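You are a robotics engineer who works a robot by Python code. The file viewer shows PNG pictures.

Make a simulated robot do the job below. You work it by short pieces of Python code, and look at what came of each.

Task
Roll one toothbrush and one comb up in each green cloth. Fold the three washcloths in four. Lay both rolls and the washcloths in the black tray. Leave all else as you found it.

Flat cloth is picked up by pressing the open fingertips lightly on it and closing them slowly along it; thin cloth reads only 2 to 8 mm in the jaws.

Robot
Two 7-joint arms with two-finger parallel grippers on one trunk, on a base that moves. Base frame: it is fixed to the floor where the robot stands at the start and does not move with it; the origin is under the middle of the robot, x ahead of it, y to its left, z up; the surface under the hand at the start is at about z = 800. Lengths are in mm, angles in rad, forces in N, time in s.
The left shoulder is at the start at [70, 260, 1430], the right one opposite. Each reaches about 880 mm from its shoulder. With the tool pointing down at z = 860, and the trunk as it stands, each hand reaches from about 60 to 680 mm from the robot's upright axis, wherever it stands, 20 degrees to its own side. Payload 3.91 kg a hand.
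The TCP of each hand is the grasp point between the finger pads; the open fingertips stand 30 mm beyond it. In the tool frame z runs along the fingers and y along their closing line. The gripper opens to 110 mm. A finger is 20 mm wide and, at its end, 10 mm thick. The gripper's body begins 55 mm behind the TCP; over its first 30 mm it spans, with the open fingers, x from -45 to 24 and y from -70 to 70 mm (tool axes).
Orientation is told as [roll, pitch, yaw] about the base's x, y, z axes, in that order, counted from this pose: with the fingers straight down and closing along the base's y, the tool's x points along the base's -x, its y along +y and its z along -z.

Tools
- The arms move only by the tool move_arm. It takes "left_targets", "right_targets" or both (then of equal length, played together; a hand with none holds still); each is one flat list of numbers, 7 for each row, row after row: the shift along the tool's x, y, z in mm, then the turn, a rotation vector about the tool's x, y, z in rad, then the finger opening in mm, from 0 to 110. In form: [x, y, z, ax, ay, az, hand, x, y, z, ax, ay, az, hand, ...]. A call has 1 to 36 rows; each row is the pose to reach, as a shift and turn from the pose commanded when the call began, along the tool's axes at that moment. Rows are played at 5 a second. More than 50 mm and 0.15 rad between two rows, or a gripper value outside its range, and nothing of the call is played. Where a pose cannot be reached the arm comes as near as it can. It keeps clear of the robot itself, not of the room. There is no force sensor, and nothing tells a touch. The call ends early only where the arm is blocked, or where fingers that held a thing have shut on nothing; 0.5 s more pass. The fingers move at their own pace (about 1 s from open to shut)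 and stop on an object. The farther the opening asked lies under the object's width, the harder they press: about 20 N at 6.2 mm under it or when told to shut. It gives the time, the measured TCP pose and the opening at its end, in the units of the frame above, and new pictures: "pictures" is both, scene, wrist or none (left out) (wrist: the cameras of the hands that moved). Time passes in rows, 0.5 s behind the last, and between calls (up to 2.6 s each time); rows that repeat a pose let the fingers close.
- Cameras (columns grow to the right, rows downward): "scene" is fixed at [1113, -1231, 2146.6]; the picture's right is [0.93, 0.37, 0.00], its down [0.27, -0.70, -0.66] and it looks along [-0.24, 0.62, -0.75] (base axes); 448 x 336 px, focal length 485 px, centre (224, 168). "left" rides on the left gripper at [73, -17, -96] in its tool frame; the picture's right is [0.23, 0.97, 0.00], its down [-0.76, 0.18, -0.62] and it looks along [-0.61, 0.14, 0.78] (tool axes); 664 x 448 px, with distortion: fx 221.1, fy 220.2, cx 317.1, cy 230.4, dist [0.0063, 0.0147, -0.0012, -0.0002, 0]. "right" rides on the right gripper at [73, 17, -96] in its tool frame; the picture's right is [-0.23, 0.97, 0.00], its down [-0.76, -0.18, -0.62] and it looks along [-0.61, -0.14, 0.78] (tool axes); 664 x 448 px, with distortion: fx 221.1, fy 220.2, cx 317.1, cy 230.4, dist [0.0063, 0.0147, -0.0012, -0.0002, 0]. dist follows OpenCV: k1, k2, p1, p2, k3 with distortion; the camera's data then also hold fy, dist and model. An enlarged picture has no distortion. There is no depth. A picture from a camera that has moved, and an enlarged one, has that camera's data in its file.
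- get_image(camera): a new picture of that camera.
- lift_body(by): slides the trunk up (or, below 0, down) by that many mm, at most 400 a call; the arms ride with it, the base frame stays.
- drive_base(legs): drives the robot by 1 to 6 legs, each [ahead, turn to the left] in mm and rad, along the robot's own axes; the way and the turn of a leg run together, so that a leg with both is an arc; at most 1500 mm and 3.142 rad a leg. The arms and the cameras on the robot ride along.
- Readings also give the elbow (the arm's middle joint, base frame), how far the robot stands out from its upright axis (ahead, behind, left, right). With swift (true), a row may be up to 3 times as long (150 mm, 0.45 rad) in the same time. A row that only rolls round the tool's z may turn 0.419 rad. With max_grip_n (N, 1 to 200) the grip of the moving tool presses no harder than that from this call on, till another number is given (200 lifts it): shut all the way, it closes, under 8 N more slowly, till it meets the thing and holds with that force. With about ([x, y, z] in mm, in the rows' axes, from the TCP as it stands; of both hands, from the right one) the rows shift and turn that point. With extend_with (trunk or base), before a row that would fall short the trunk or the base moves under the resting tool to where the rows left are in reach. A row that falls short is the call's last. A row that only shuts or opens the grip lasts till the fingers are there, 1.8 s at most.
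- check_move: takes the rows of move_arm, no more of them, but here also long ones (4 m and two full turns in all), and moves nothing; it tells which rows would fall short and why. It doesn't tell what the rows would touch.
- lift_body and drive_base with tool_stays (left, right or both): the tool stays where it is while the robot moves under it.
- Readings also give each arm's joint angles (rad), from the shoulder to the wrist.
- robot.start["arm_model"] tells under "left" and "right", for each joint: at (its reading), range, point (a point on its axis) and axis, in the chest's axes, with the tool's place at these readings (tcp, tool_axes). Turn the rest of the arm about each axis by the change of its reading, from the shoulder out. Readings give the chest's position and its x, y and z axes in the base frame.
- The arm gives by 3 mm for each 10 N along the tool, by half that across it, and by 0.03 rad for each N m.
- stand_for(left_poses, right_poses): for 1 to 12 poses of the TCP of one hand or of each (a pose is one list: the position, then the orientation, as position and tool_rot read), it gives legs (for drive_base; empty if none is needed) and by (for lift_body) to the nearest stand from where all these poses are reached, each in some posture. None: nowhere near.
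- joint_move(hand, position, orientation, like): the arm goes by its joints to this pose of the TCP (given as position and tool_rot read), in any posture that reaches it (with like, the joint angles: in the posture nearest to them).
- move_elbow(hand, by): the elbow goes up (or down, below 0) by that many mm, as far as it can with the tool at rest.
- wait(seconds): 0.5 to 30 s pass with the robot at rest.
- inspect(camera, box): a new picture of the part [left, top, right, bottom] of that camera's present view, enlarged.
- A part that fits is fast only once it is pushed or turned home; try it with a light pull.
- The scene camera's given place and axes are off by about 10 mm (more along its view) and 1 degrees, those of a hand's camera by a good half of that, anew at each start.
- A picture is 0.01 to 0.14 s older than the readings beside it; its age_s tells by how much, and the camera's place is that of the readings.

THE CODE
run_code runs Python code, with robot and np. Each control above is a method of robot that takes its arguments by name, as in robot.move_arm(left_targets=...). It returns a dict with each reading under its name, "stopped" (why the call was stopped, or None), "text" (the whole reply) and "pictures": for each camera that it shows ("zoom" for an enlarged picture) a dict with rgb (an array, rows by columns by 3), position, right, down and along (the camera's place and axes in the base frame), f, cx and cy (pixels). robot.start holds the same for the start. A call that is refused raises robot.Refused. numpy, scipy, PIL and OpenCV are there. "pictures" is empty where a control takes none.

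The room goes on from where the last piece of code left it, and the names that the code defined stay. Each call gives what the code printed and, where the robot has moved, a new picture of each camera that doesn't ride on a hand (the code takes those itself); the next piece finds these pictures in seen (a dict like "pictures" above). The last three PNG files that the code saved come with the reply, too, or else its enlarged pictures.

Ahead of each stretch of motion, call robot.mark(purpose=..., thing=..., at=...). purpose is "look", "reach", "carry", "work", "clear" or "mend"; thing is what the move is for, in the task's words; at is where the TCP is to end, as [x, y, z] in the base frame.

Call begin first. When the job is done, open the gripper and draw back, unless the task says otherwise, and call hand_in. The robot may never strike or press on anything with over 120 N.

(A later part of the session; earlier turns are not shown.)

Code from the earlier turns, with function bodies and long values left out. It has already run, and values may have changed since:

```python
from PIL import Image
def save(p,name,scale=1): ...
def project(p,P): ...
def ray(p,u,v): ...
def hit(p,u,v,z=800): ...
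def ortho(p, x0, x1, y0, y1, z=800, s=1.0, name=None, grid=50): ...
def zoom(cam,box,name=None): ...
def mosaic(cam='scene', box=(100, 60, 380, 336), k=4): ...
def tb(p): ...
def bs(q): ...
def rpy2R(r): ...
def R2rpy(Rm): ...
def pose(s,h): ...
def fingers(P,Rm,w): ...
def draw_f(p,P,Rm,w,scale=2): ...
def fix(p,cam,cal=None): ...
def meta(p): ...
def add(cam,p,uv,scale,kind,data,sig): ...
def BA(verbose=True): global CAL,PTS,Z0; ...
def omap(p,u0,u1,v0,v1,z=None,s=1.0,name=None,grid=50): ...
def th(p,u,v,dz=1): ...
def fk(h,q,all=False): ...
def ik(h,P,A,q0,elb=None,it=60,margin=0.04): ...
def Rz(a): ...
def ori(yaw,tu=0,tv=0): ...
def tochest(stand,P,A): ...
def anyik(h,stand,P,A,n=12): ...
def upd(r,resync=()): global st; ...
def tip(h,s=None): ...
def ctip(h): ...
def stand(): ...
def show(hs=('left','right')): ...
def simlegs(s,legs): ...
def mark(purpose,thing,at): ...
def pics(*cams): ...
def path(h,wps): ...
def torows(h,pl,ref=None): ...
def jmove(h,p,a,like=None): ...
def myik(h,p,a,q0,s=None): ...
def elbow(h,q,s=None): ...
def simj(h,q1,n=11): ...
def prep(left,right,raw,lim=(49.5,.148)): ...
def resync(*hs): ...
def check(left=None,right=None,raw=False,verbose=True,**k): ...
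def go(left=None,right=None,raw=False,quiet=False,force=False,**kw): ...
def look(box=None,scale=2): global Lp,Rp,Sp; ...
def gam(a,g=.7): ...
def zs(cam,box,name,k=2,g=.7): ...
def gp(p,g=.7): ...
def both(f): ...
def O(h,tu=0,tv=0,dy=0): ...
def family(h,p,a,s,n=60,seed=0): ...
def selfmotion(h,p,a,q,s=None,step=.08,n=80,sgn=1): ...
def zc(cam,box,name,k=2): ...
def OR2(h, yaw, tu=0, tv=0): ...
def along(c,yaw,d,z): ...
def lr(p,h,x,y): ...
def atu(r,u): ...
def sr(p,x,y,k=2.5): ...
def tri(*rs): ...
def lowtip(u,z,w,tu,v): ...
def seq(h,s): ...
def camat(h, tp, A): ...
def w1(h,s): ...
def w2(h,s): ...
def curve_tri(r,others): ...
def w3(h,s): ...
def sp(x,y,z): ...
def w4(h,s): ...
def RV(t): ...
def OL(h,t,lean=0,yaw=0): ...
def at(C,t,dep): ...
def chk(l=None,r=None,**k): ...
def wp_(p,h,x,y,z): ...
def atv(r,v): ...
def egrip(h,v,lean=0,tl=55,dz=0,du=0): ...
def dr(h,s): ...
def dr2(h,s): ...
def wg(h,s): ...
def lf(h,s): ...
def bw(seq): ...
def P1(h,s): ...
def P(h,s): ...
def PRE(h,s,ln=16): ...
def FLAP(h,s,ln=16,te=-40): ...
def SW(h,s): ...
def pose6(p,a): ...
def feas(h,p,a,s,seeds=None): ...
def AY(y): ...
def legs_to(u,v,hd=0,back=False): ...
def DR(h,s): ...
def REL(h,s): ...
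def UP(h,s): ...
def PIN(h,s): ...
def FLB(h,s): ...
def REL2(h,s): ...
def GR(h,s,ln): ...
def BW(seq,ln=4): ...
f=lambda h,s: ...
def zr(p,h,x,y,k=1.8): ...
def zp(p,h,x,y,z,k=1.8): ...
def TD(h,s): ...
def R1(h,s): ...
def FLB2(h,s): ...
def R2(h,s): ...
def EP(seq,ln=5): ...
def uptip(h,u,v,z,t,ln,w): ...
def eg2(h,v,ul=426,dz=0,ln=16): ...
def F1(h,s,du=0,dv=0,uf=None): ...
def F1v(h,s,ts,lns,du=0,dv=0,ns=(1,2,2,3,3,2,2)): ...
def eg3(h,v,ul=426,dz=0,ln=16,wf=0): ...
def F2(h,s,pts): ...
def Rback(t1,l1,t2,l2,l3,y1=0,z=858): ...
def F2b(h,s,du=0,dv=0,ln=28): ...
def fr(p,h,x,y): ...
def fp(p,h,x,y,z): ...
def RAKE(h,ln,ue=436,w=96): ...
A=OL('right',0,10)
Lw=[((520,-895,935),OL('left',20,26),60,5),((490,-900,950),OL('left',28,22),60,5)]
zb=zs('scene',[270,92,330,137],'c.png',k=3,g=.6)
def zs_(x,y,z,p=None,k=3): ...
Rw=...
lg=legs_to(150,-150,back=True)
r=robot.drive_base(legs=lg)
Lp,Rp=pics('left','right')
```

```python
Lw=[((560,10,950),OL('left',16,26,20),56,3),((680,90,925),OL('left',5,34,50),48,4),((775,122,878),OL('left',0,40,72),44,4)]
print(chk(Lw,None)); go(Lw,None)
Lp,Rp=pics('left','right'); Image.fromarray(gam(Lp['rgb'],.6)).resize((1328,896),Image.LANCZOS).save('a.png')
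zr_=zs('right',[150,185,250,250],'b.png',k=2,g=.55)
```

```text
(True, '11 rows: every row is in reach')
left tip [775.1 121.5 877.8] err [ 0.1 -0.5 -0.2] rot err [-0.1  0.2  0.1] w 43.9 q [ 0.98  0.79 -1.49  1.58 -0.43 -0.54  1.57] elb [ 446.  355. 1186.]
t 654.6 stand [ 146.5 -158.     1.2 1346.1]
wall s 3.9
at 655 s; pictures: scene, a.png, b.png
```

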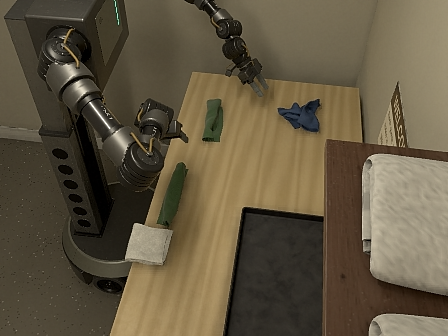

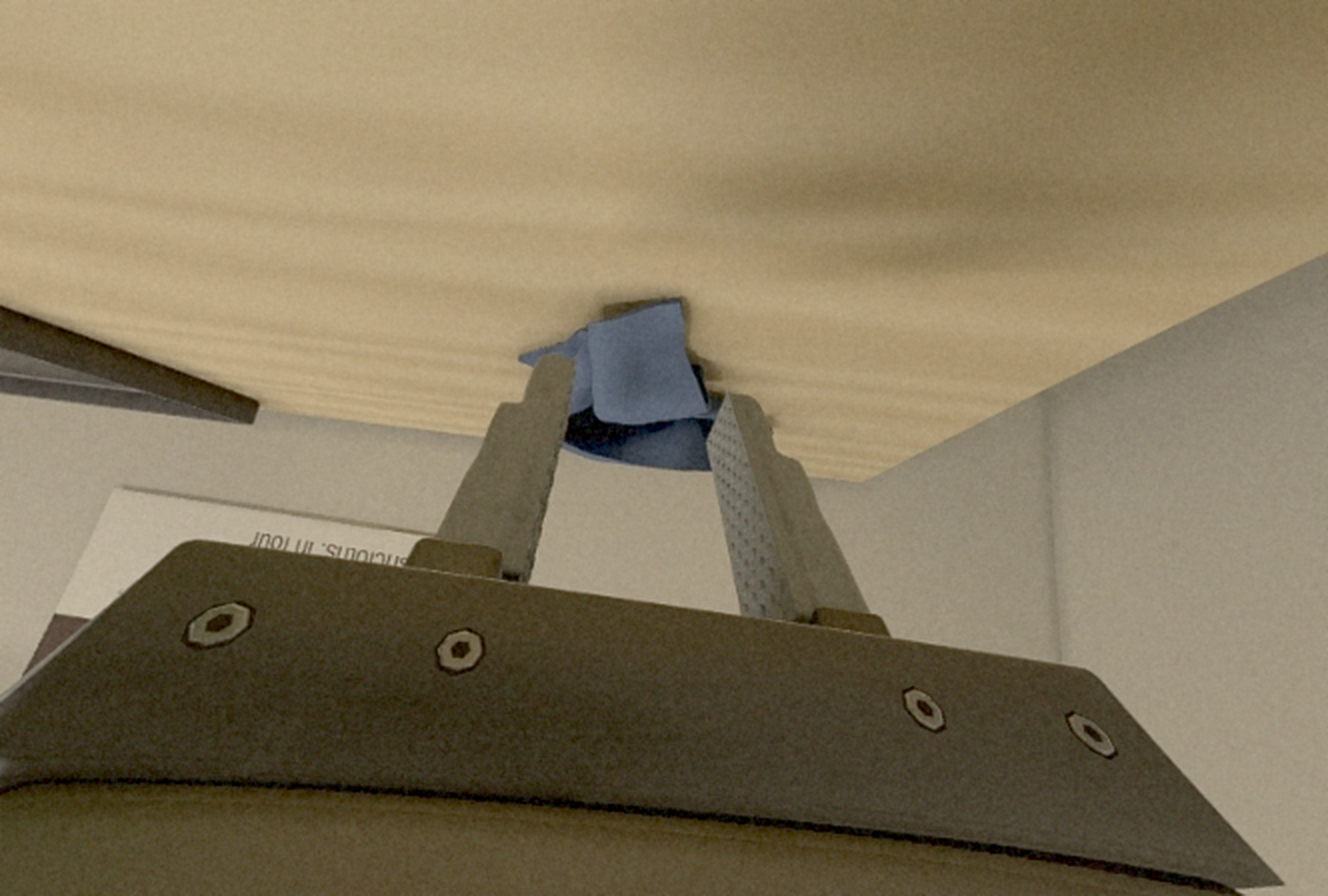

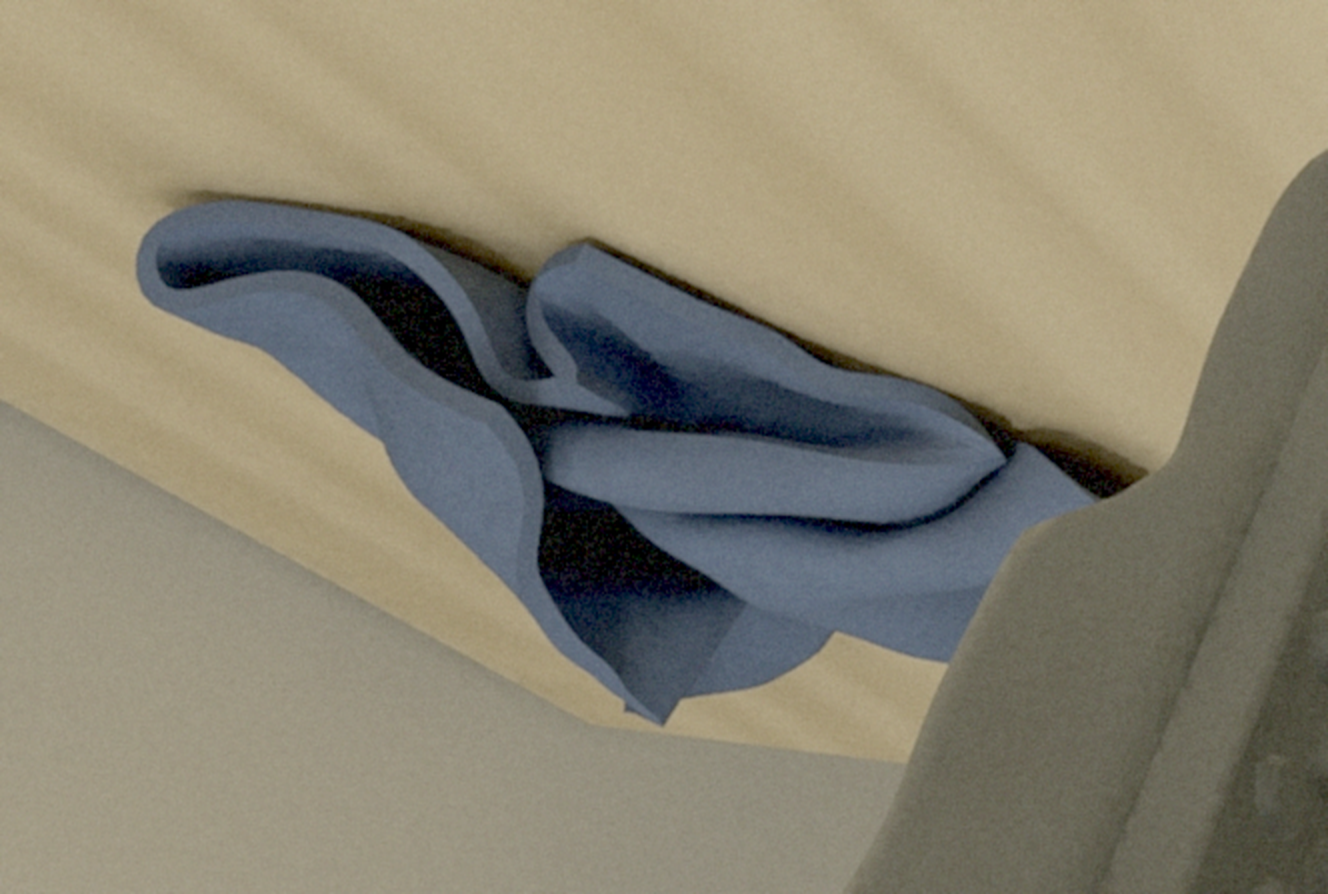

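```python
zl=zs('left',[255,130,395,245],'a.png',k=2,g=.55)
zb=zs('scene',[262,86,337,142],'c.png',k=3,g=.6)
print(tb(fix(Lp,'left')['position']))
```

```text
[651.02 143.51 923.52]
at 655 s; pictures: a.png, c.png
```

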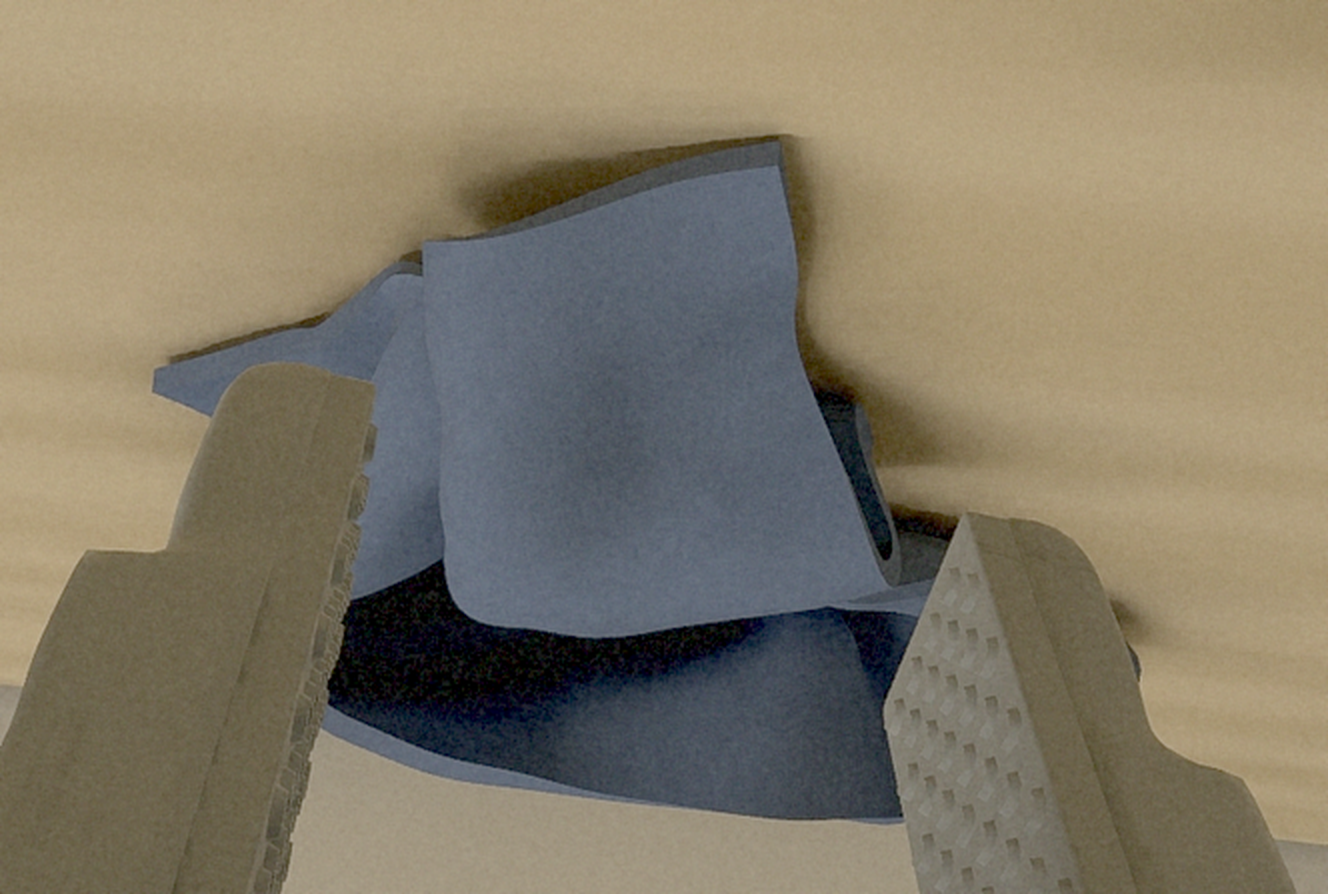

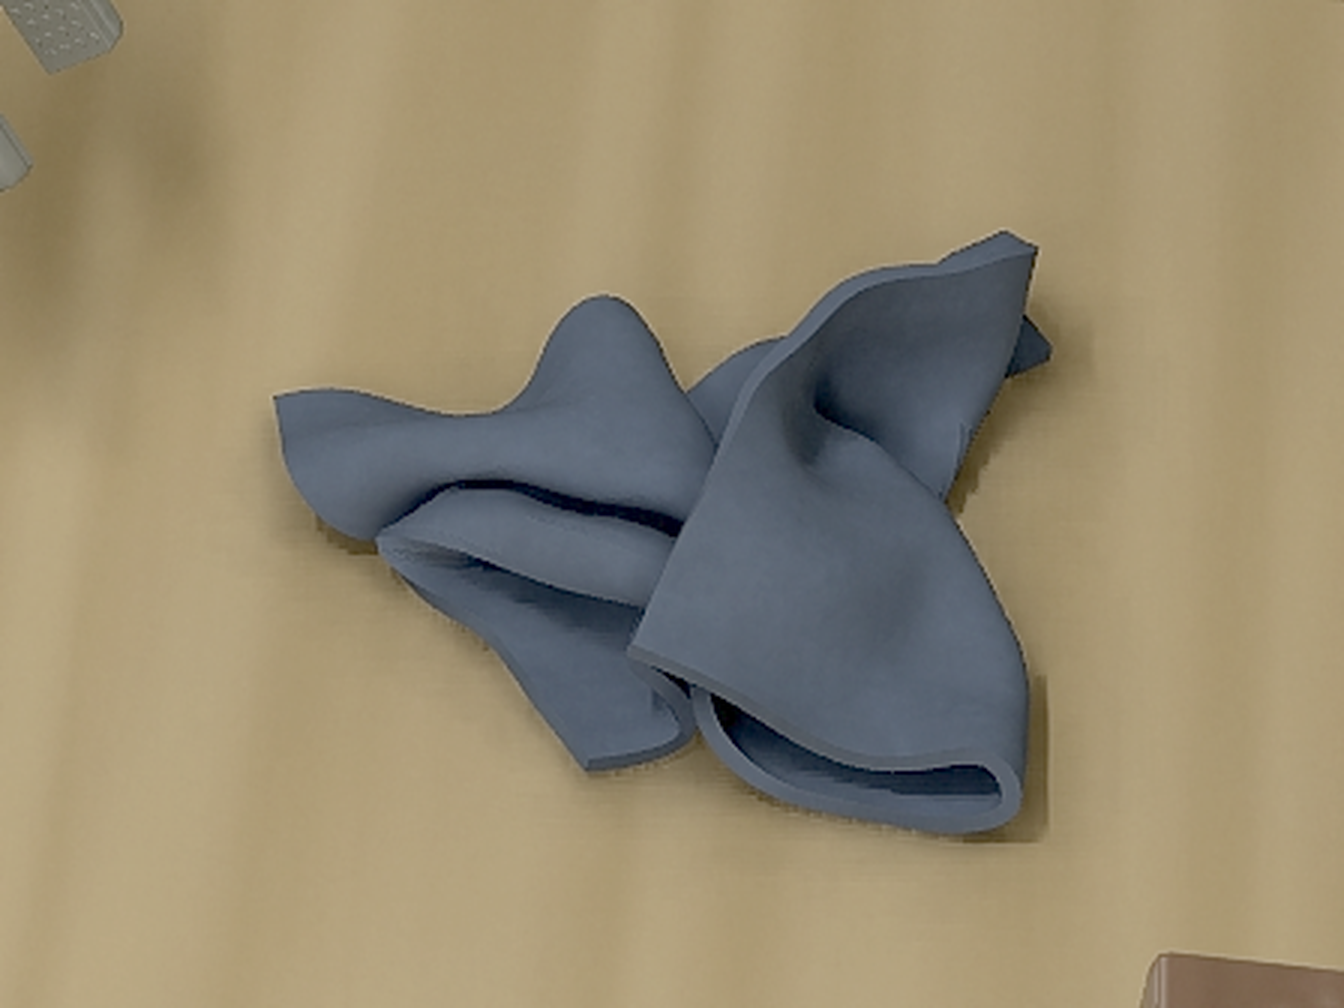

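```python
S=lambda x,y:zr(zb,'scene',x,y,3); Lz=lambda x,y:zr(zl,'left',x,y,2); Rz_=lambda x,y:zr(zr_,'right',x,y,2)
print('C1',tri(S(275,397),Lz(780,167)))
print('C2',tri(S(590,762),Lz(153,390),Rz_(585,255)))
print('hump',tri(S(605,297),Lz(893,585)))
print('rightfold',tri(S(365,540),Lz(425,242)),tri(S(378,540),Rz_(1005,462),Lz(400,265)))
print('C3',tri(S(630,648),Rz_(528,500)))
def best(ray,curve,mk):
    c=np.array(curve,float); out=[]
    for a,b in zip(c[:-1],c[1:]):
        for t in np.linspace(0,1,12):
            X,e=tri(ray,mk(*(a+(b-a)*t))); out.append((e[0],tuple(X)))
    return min(out)
near=[(275,397),(282,445),(300,490),(335,525),(370,541)]
for p in [(700,177),(620,200),(540,228),(470,240)]: print('near edge',best(Lz(*p),near,S))
left=[(275,397),(330,390),(400,402),(460,415),(510,405),(545,350),(575,305),(605,297)]
for p in [(792,230),(797,290),(805,370),(835,450),(870,530)]: print('left edge',best(Lz(*p),left,S))
```

```text
C1 (array([836.2, 119.4, 803.6]), [0.3, 0.3])
C2 (array([914.5,   5.5, 803.4]), [0.5, 0.9, 1.2])
hump (array([909.6, 137.5, 828.5]), [0.3, 0.3])
rightfold (array([859.5,  69.7, 804.7]), [1.0, 1.0]) (array([861.1,  67.1, 808.3]), [1.9, 1.6, 1.9])
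C3 (array([917.2,  12.8, 842.6]), [8.0, 8.0])
near edge (0.1, (np.float64(837.4), np.float64(109.8), np.float64(805.1)))
near edge (0.1, (np.float64(838.3), np.float64(100.2), np.float64(808.2)))
near edge (0.1, (np.float64(839.2), np.float64(90.7), np.float64(812.5)))
near edge (0.0, (np.float64(842.5), np.float64(80.9), np.float64(812.8)))
left edge (0.0, (np.float64(847.5), np.float64(120.9), np.float64(805.5)))
left edge (0.1, (np.float64(863.7), np.float64(120.8), np.float64(804.6)))
left edge (0.0, (np.float64(886.6), np.float64(121.3), np.float64(804.8)))
left edge (0.2, (np.float64(894.9), np.float64(126.7), np.float64(813.4)))
left edge (0.1, (np.float64(900.9), np.float64(133.3), np.float64(823.4)))
at 655 s; pictures: none, as the robot has not moved
```

```python
for ln in (22,26,30,34):
    A=OL('left',-3.5,ln,90); zc_=800.6+10*np.sin(np.radians(ln)); uc=848+10*np.cos(np.radians(ln))
    Lw=[((835,110,840),OL('left',-3,ln+3,86),38,3),((uc,106.5,816),A,38,2),((uc,106.5,zc_),A,38,2),((uc,106.5,zc_),A,10,7),((uc,106.5,zc_+1.5),A,0,2),((uc,106.5,zc_+2.5),A,0,1)]
    ok,t=chk(Lw,None); print(ln,ok,t[:150],np.round(A[:,1],2),np.round(A[:,2],2))
    if ok: break
```

```text
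22 True 18 rows: every row is in reach [-0.    1.   -0.06] [ 0.37 -0.06 -0.93]
at 655 s; pictures: scene
```

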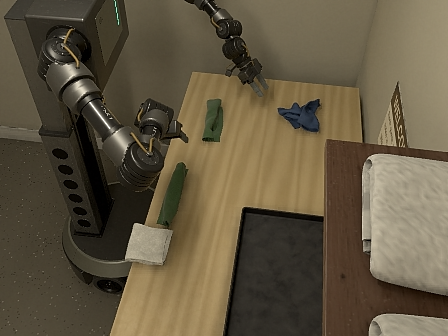

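```python
ln=24; A=OL('left',-3.5,ln,90); zc_=800.6+10*np.sin(np.radians(ln)); uc=848+10*np.cos(np.radians(ln))
Lw=[((835,110,840),OL('left',-3,ln+3,86),38,3),((uc,106.5,816),A,38,2),((uc,106.5,zc_),A,38,2),((uc,106.5,zc_),A,10,7),((uc,106.5,zc_+1.5),A,0,2),((uc,106.5,zc_+2.5),A,0,1)]
mark('reach','blue washcloth',(845,108,832))
go(Lw,None,max_grip_n=16)
zl=zs('left',[255,130,395,245],'a.png',k=2,g=.55)
zb=zs('scene',[262,86,337,142],'c.png',k=3,g=.6)
```

```text
left tip [857.2 106.  807.6] err [ 0.  -0.5  0.4] rot err [-0.1  0.2 -0.2] w 4.9 q [ 1.06  0.31 -1.41  0.69 -0.74 -0.32  1.7 ] elb [ 533.  199. 1169.]
t 660.1 stand [ 146.5 -158.3    1.2 1346.1]
wall s 13.6
at 660 s; pictures: scene, a.png, c.png
```

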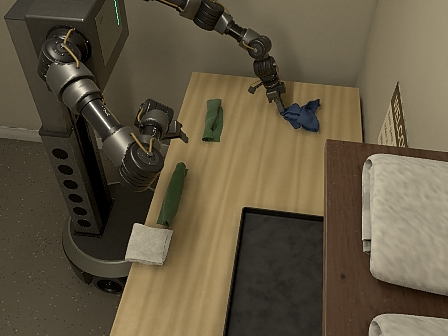

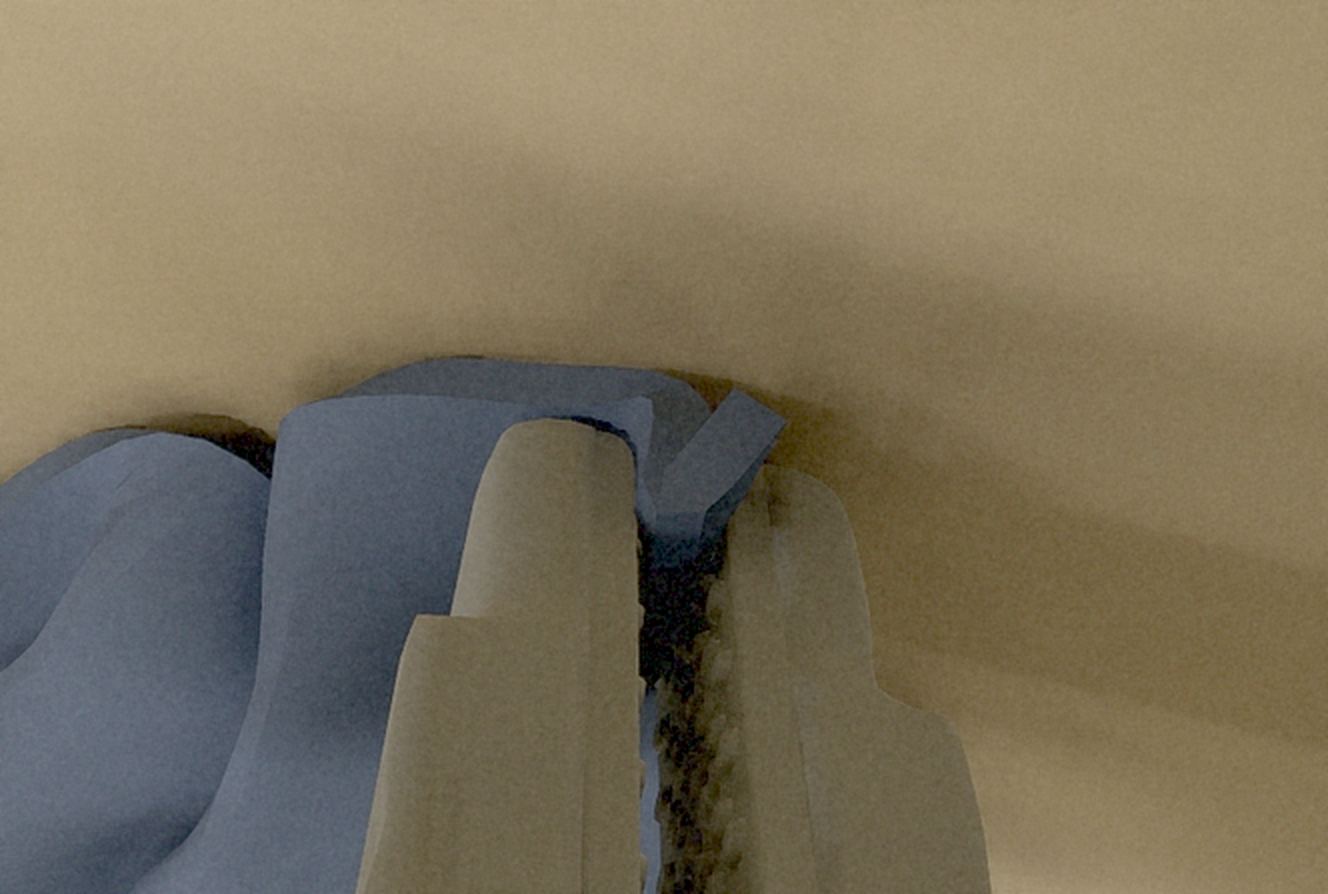

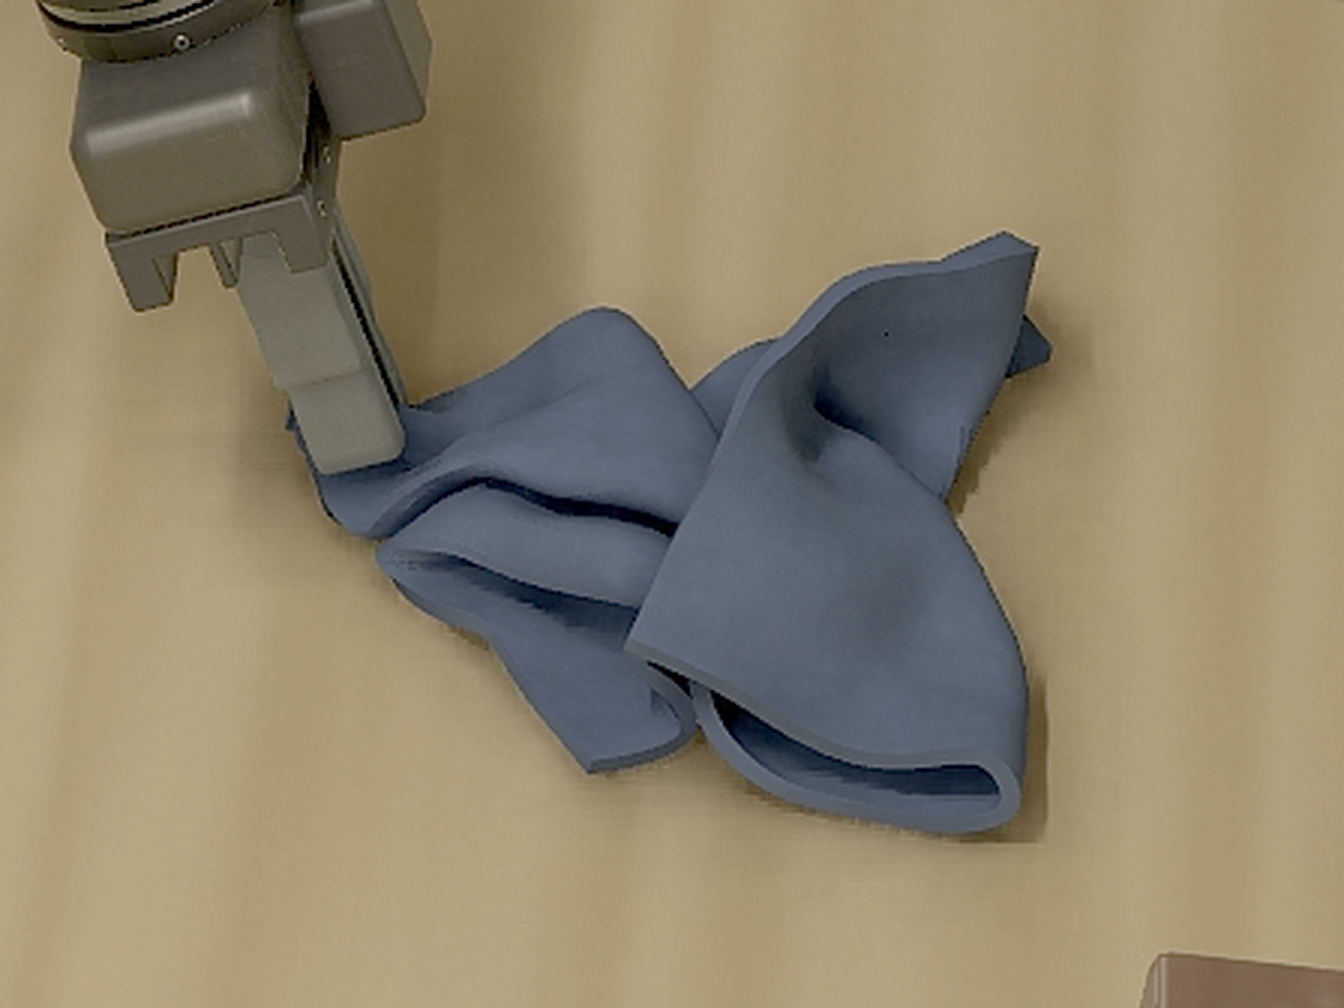

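```python
Lw=[((853,104,830),OL('left',-2,24,88),0,2),((825,85,930),OL('left',4,26,68),0,4),((775,35,1070),OL('left',14,28,32),0,5),((725,-30,1190),OL('left',25,30,0),0,5)]
Rw=[((505,-290,948),OL('right',18,28),60,2),((560,-310,960),OL('right',14,40),60,4),((640,-310,960),OL('right',8,56),60,5),((690,-290,955),OL('right',0,70),60,5)]
print(chk(Lw,None)); print(chk(Lw,Rw))
```

```text
(True, '16 rows: every row is in reach')
(True, '16 rows: every row is in reach')
at 660 s; pictures: scene
```

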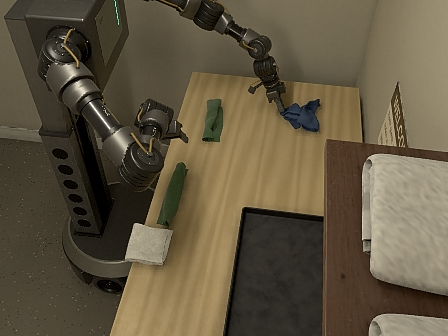

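```python
mark('carry','blue washcloth',(714,-15,1213))
go(Lw,Rw)
Lp,Rp=pics('left','right'); Image.fromarray(gam(Lp['rgb'],.6)).resize((1328,896),Image.LANCZOS).save('a.png'); Image.fromarray(gam(Rp['rgb'],.6)).resize((1328,896),Image.LANCZOS).save('b.png')
zb=zs('scene',[160,10,330,150],'c.png',k=2.5,g=.6)
```

```text
left tip [ 724.9  -30.8 1190.1] err [-0.1 -0.8  0.1] rot err [-0.   0.1  0. ] w 4.4 q [ 1.61  0.68 -1.33  1.92 -1.17 -0.08  1.11] elb [ 520.  323. 1366.]
right tip [ 689.7 -290.7  954.8] err [-0.3 -0.7 -0.2] rot err [-0.2  0.2 -0.1] w 59.8 q [ 0.97  0.75 -1.45  1.36 -0.51  0.7   0.67] elb [ 474. -648. 1183.]
t 663.8 stand [ 146.8 -158.2    1.2 1347.1]
wall s 15.6
at 668 s; pictures: scene, a.png, b.png, c.png
```

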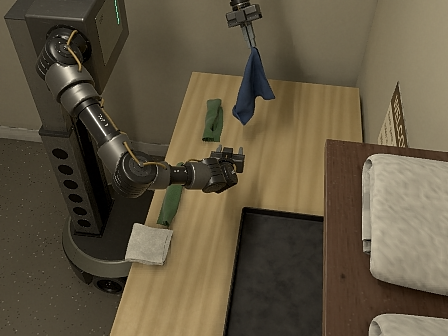

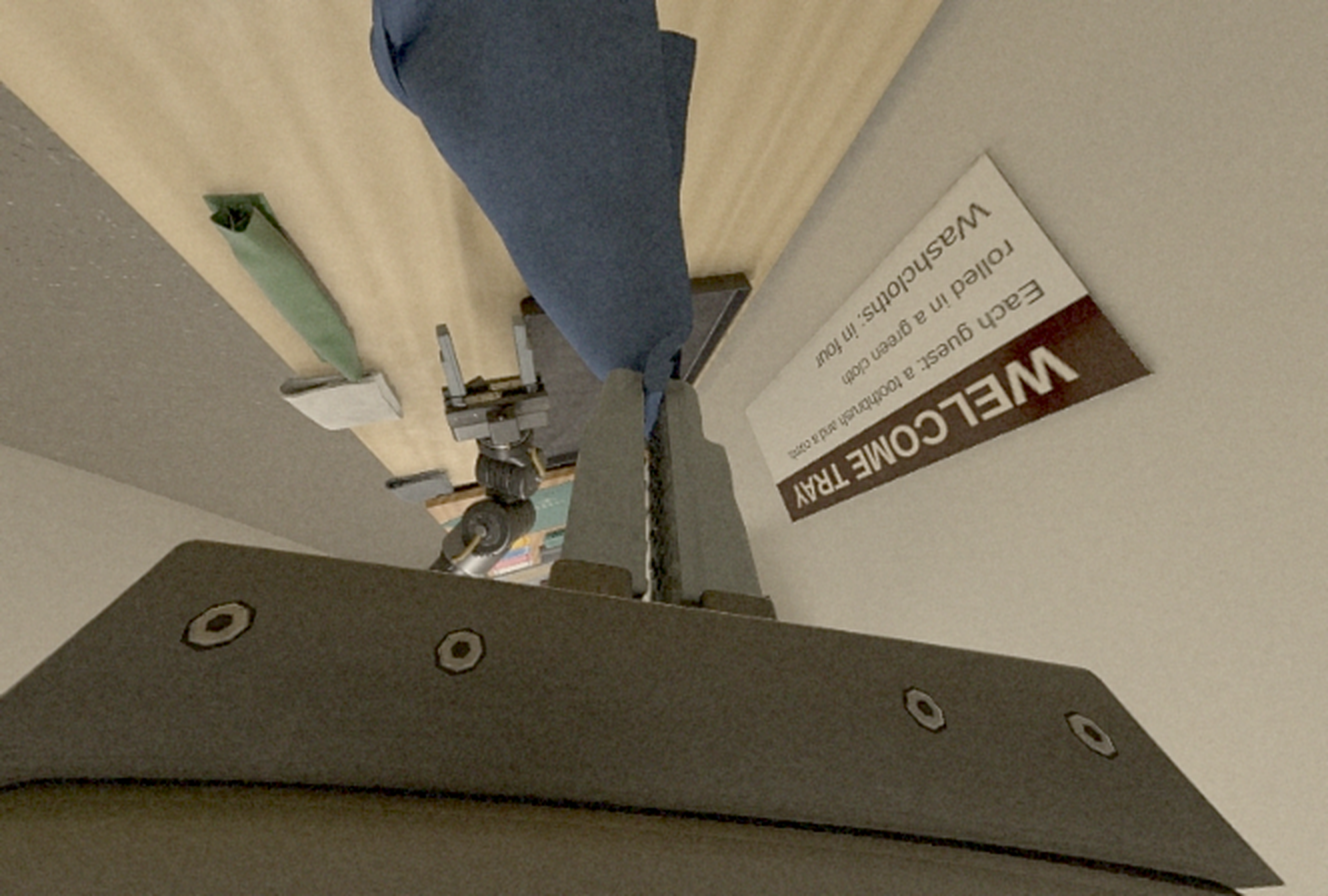

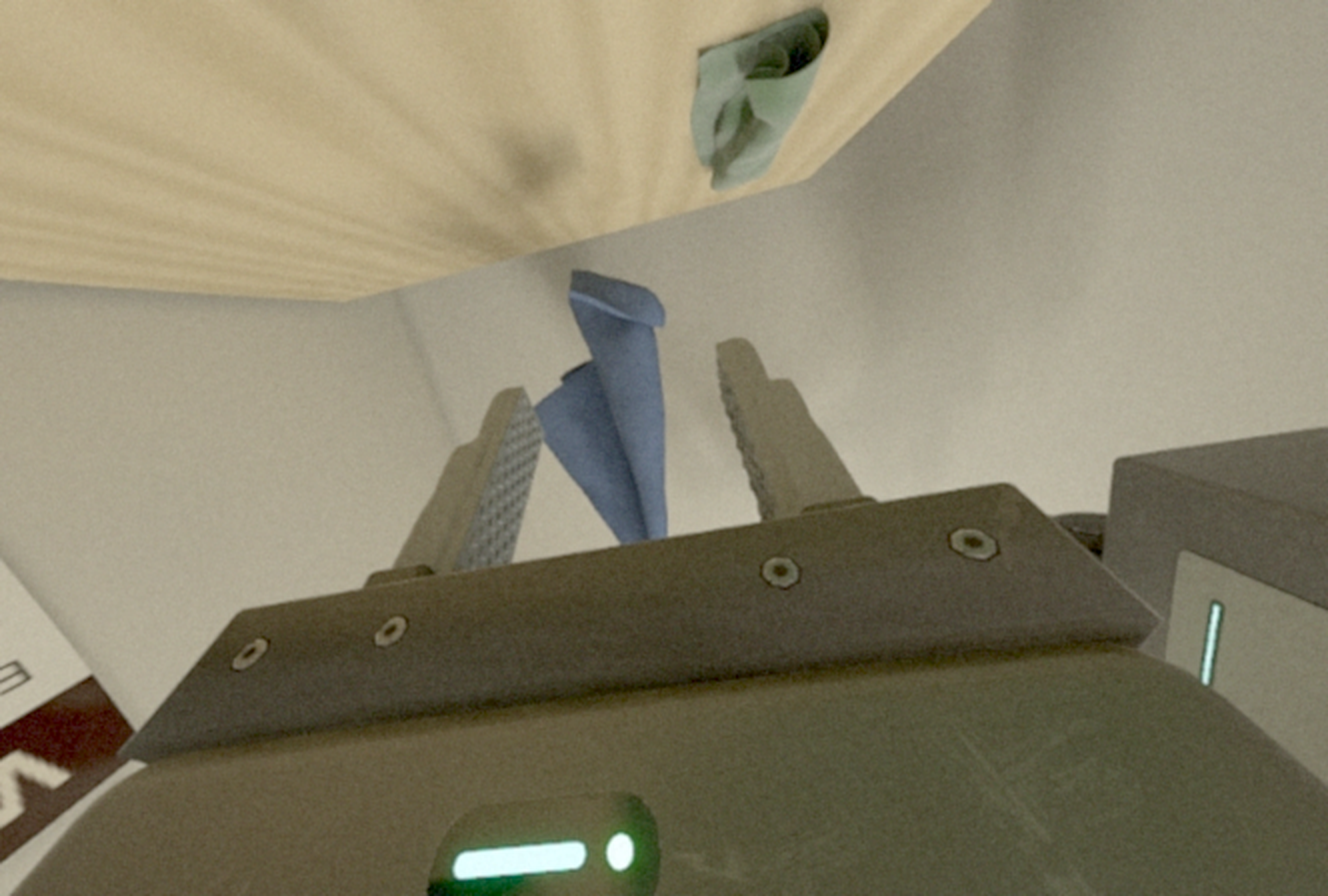

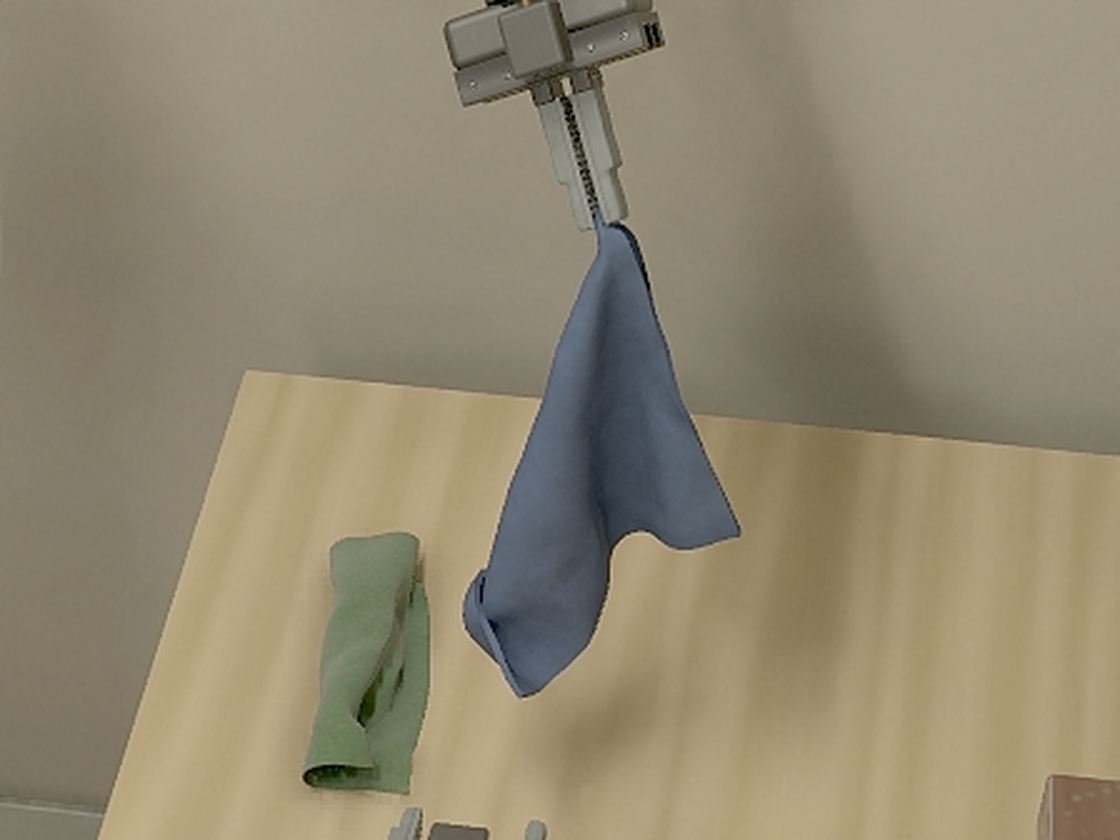

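```python
zr_=zoom('right',[250,120,360,230]); Image.fromarray(gam(zr_['rgb'],.55)).resize((zr_['rgb'].shape[1]*2,zr_['rgb'].shape[0]*2),Image.LANCZOS).save('b.png')
zl=zs('left',[160,0,360,130],'a.png',k=2,g=.45)
zb=zs('scene',[215,75,290,131],'c.png',k=3,g=.55)
print(zr_['rgb'].shape)
```

```text
(447, 664, 3)
at 672 s; pictures: b.png, a.png, c.png
```

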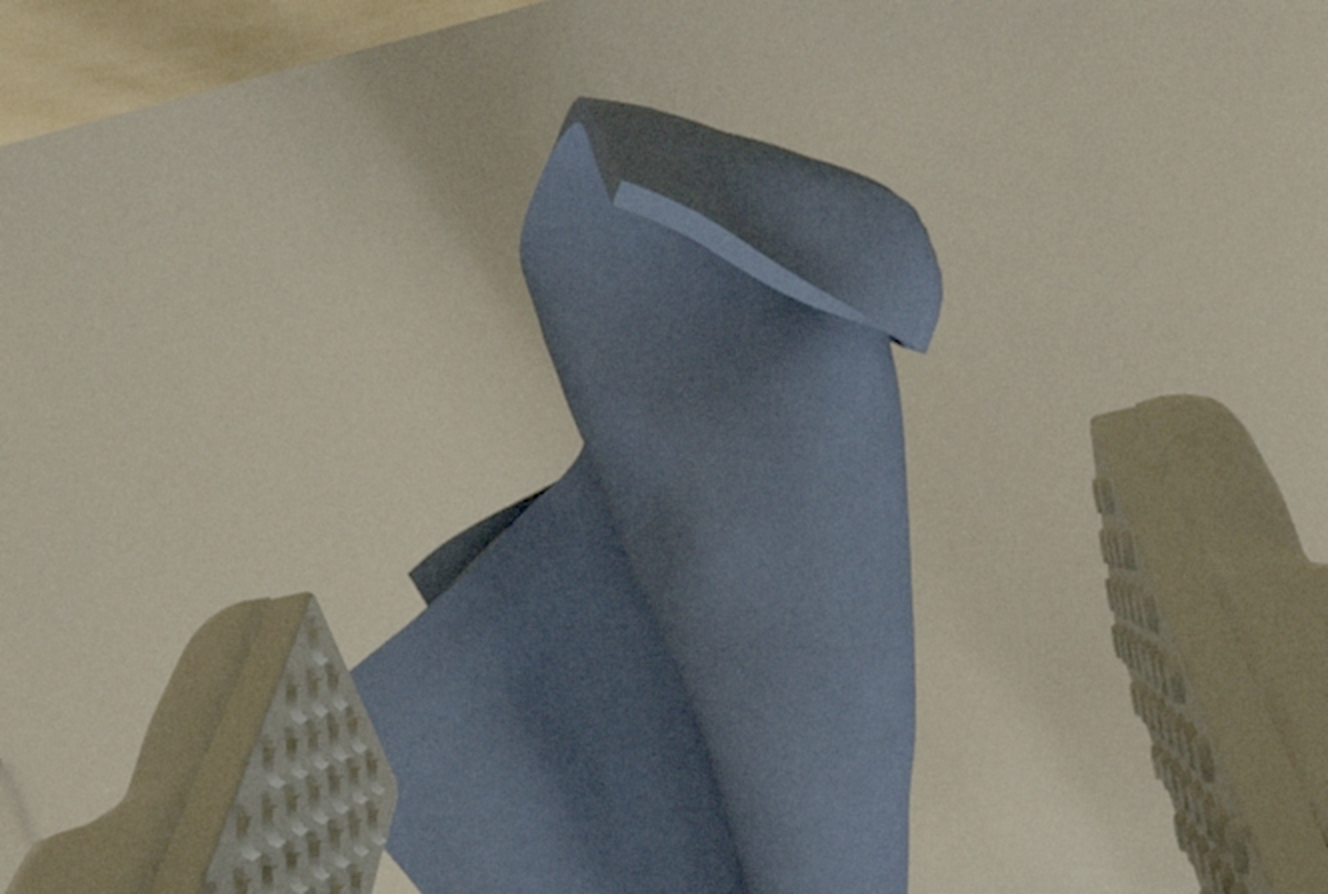

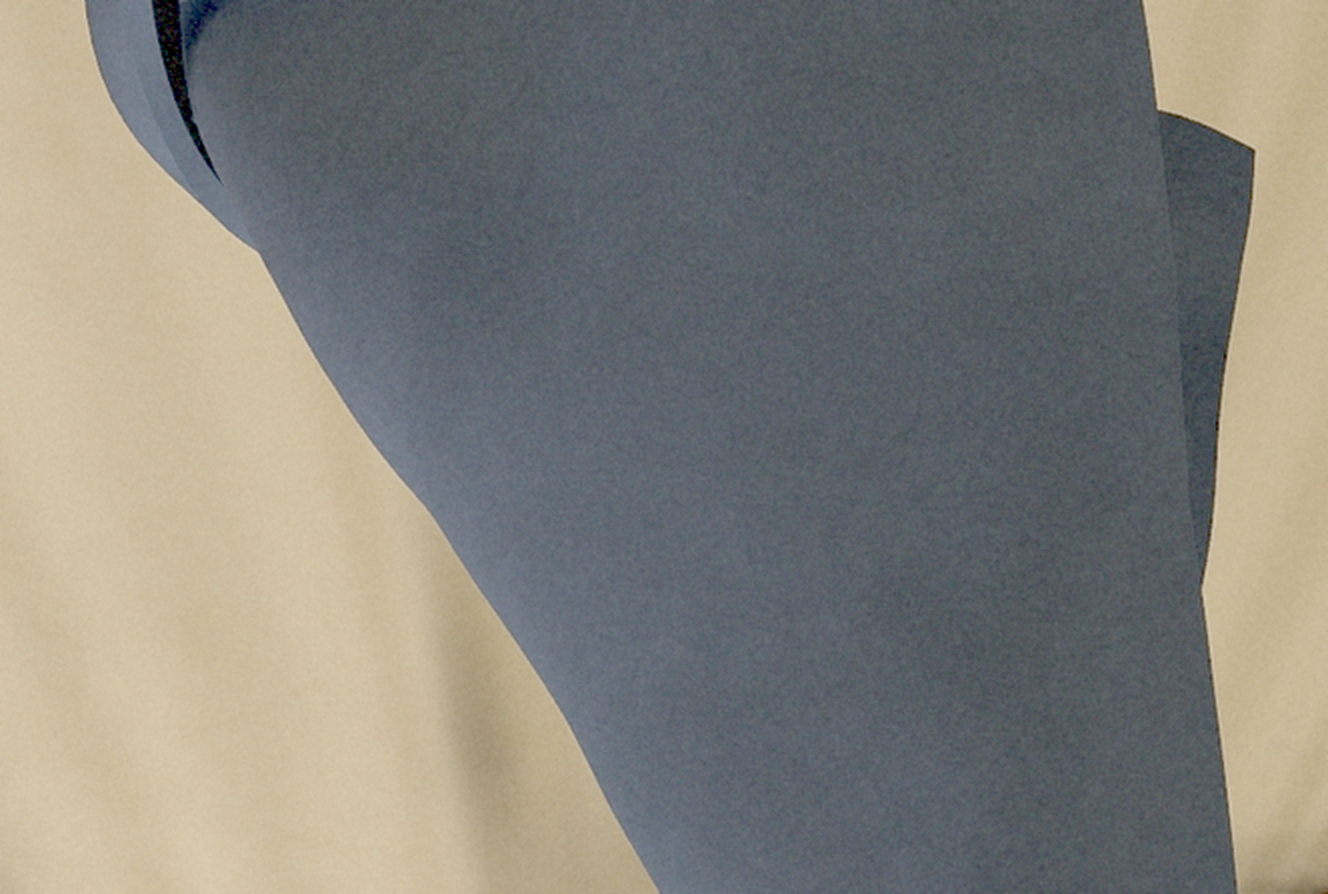

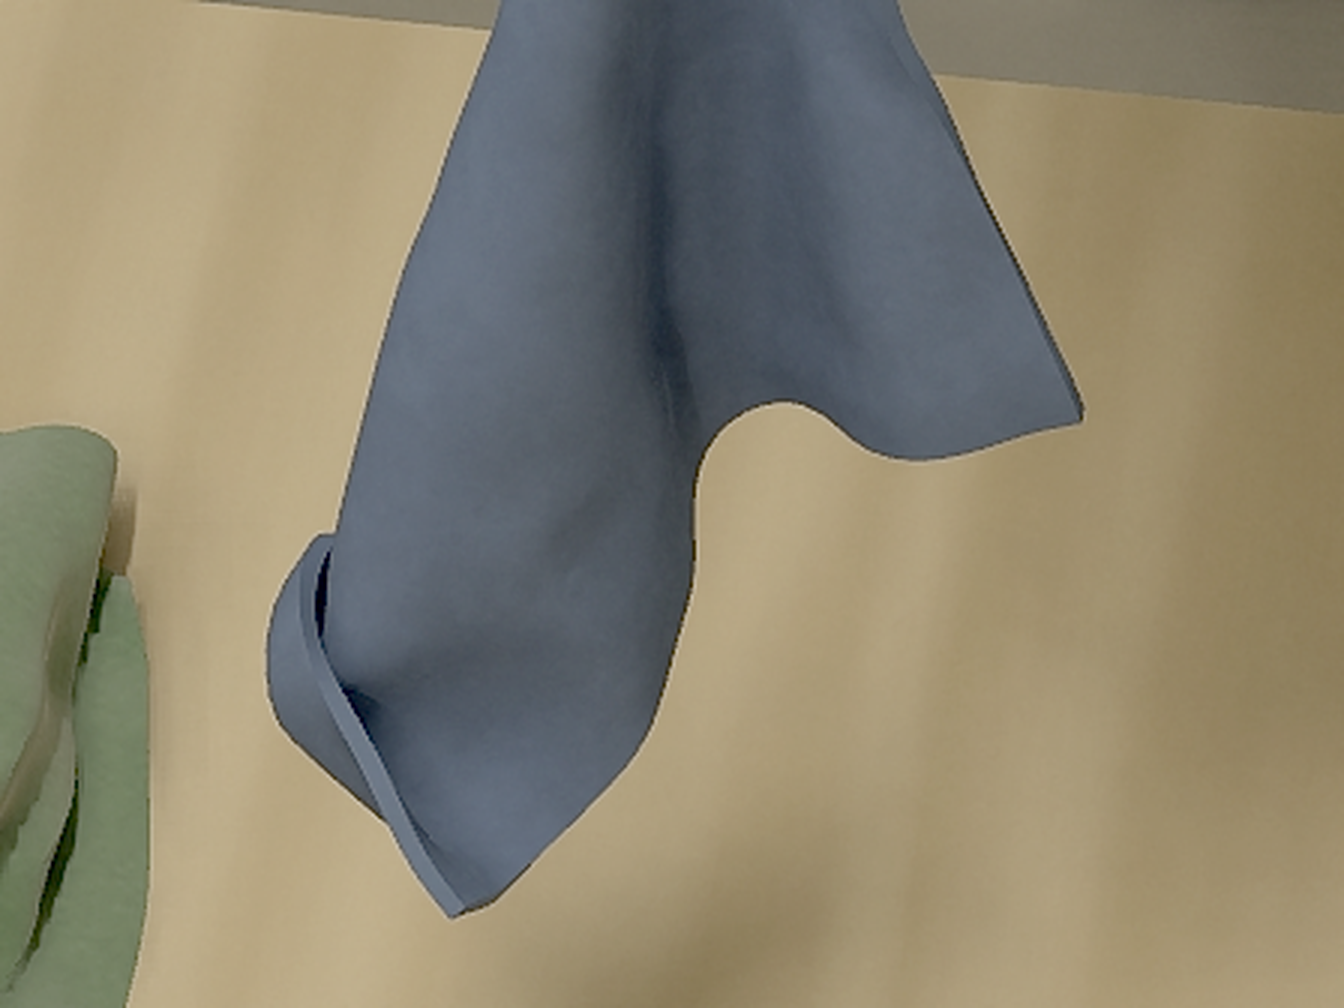

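```python
show()
zb=zs('scene',[205,60,305,135],'a.png',k=2.5)
Lp,Rp=pics('left','right')
Image.fromarray(gam(Lp['rgb'])).resize((1328,896),Image.LANCZOS).save('b.png')
Image.fromarray(gam(Rp['rgb'])).resize((1328,896),Image.LANCZOS).save('c.png')
print(zb['rgb'].shape)
```

```text
left tip [ 724.9  -30.8 1190.1] err [-0.1 -0.8  0.1] rot err [-0.   0.1  0. ] w 4.4 q [ 1.61  0.68 -1.33  1.92 -1.17 -0.08  1.11] elb [ 520.  323. 1366.]
right tip [ 689.7 -290.7  954.8] err [-0.3 -0.7 -0.2] rot err [-0.2  0.2 -0.1] w 59.8 q [ 0.97  0.75 -1.45  1.36 -0.51  0.7   0.67] elb [ 474. -648. 1183.]
t 663.8 stand [ 146.8 -158.2    1.2 1347.1]
(336, 448, 3)
at 672 s; pictures: a.png, b.png, c.png
```

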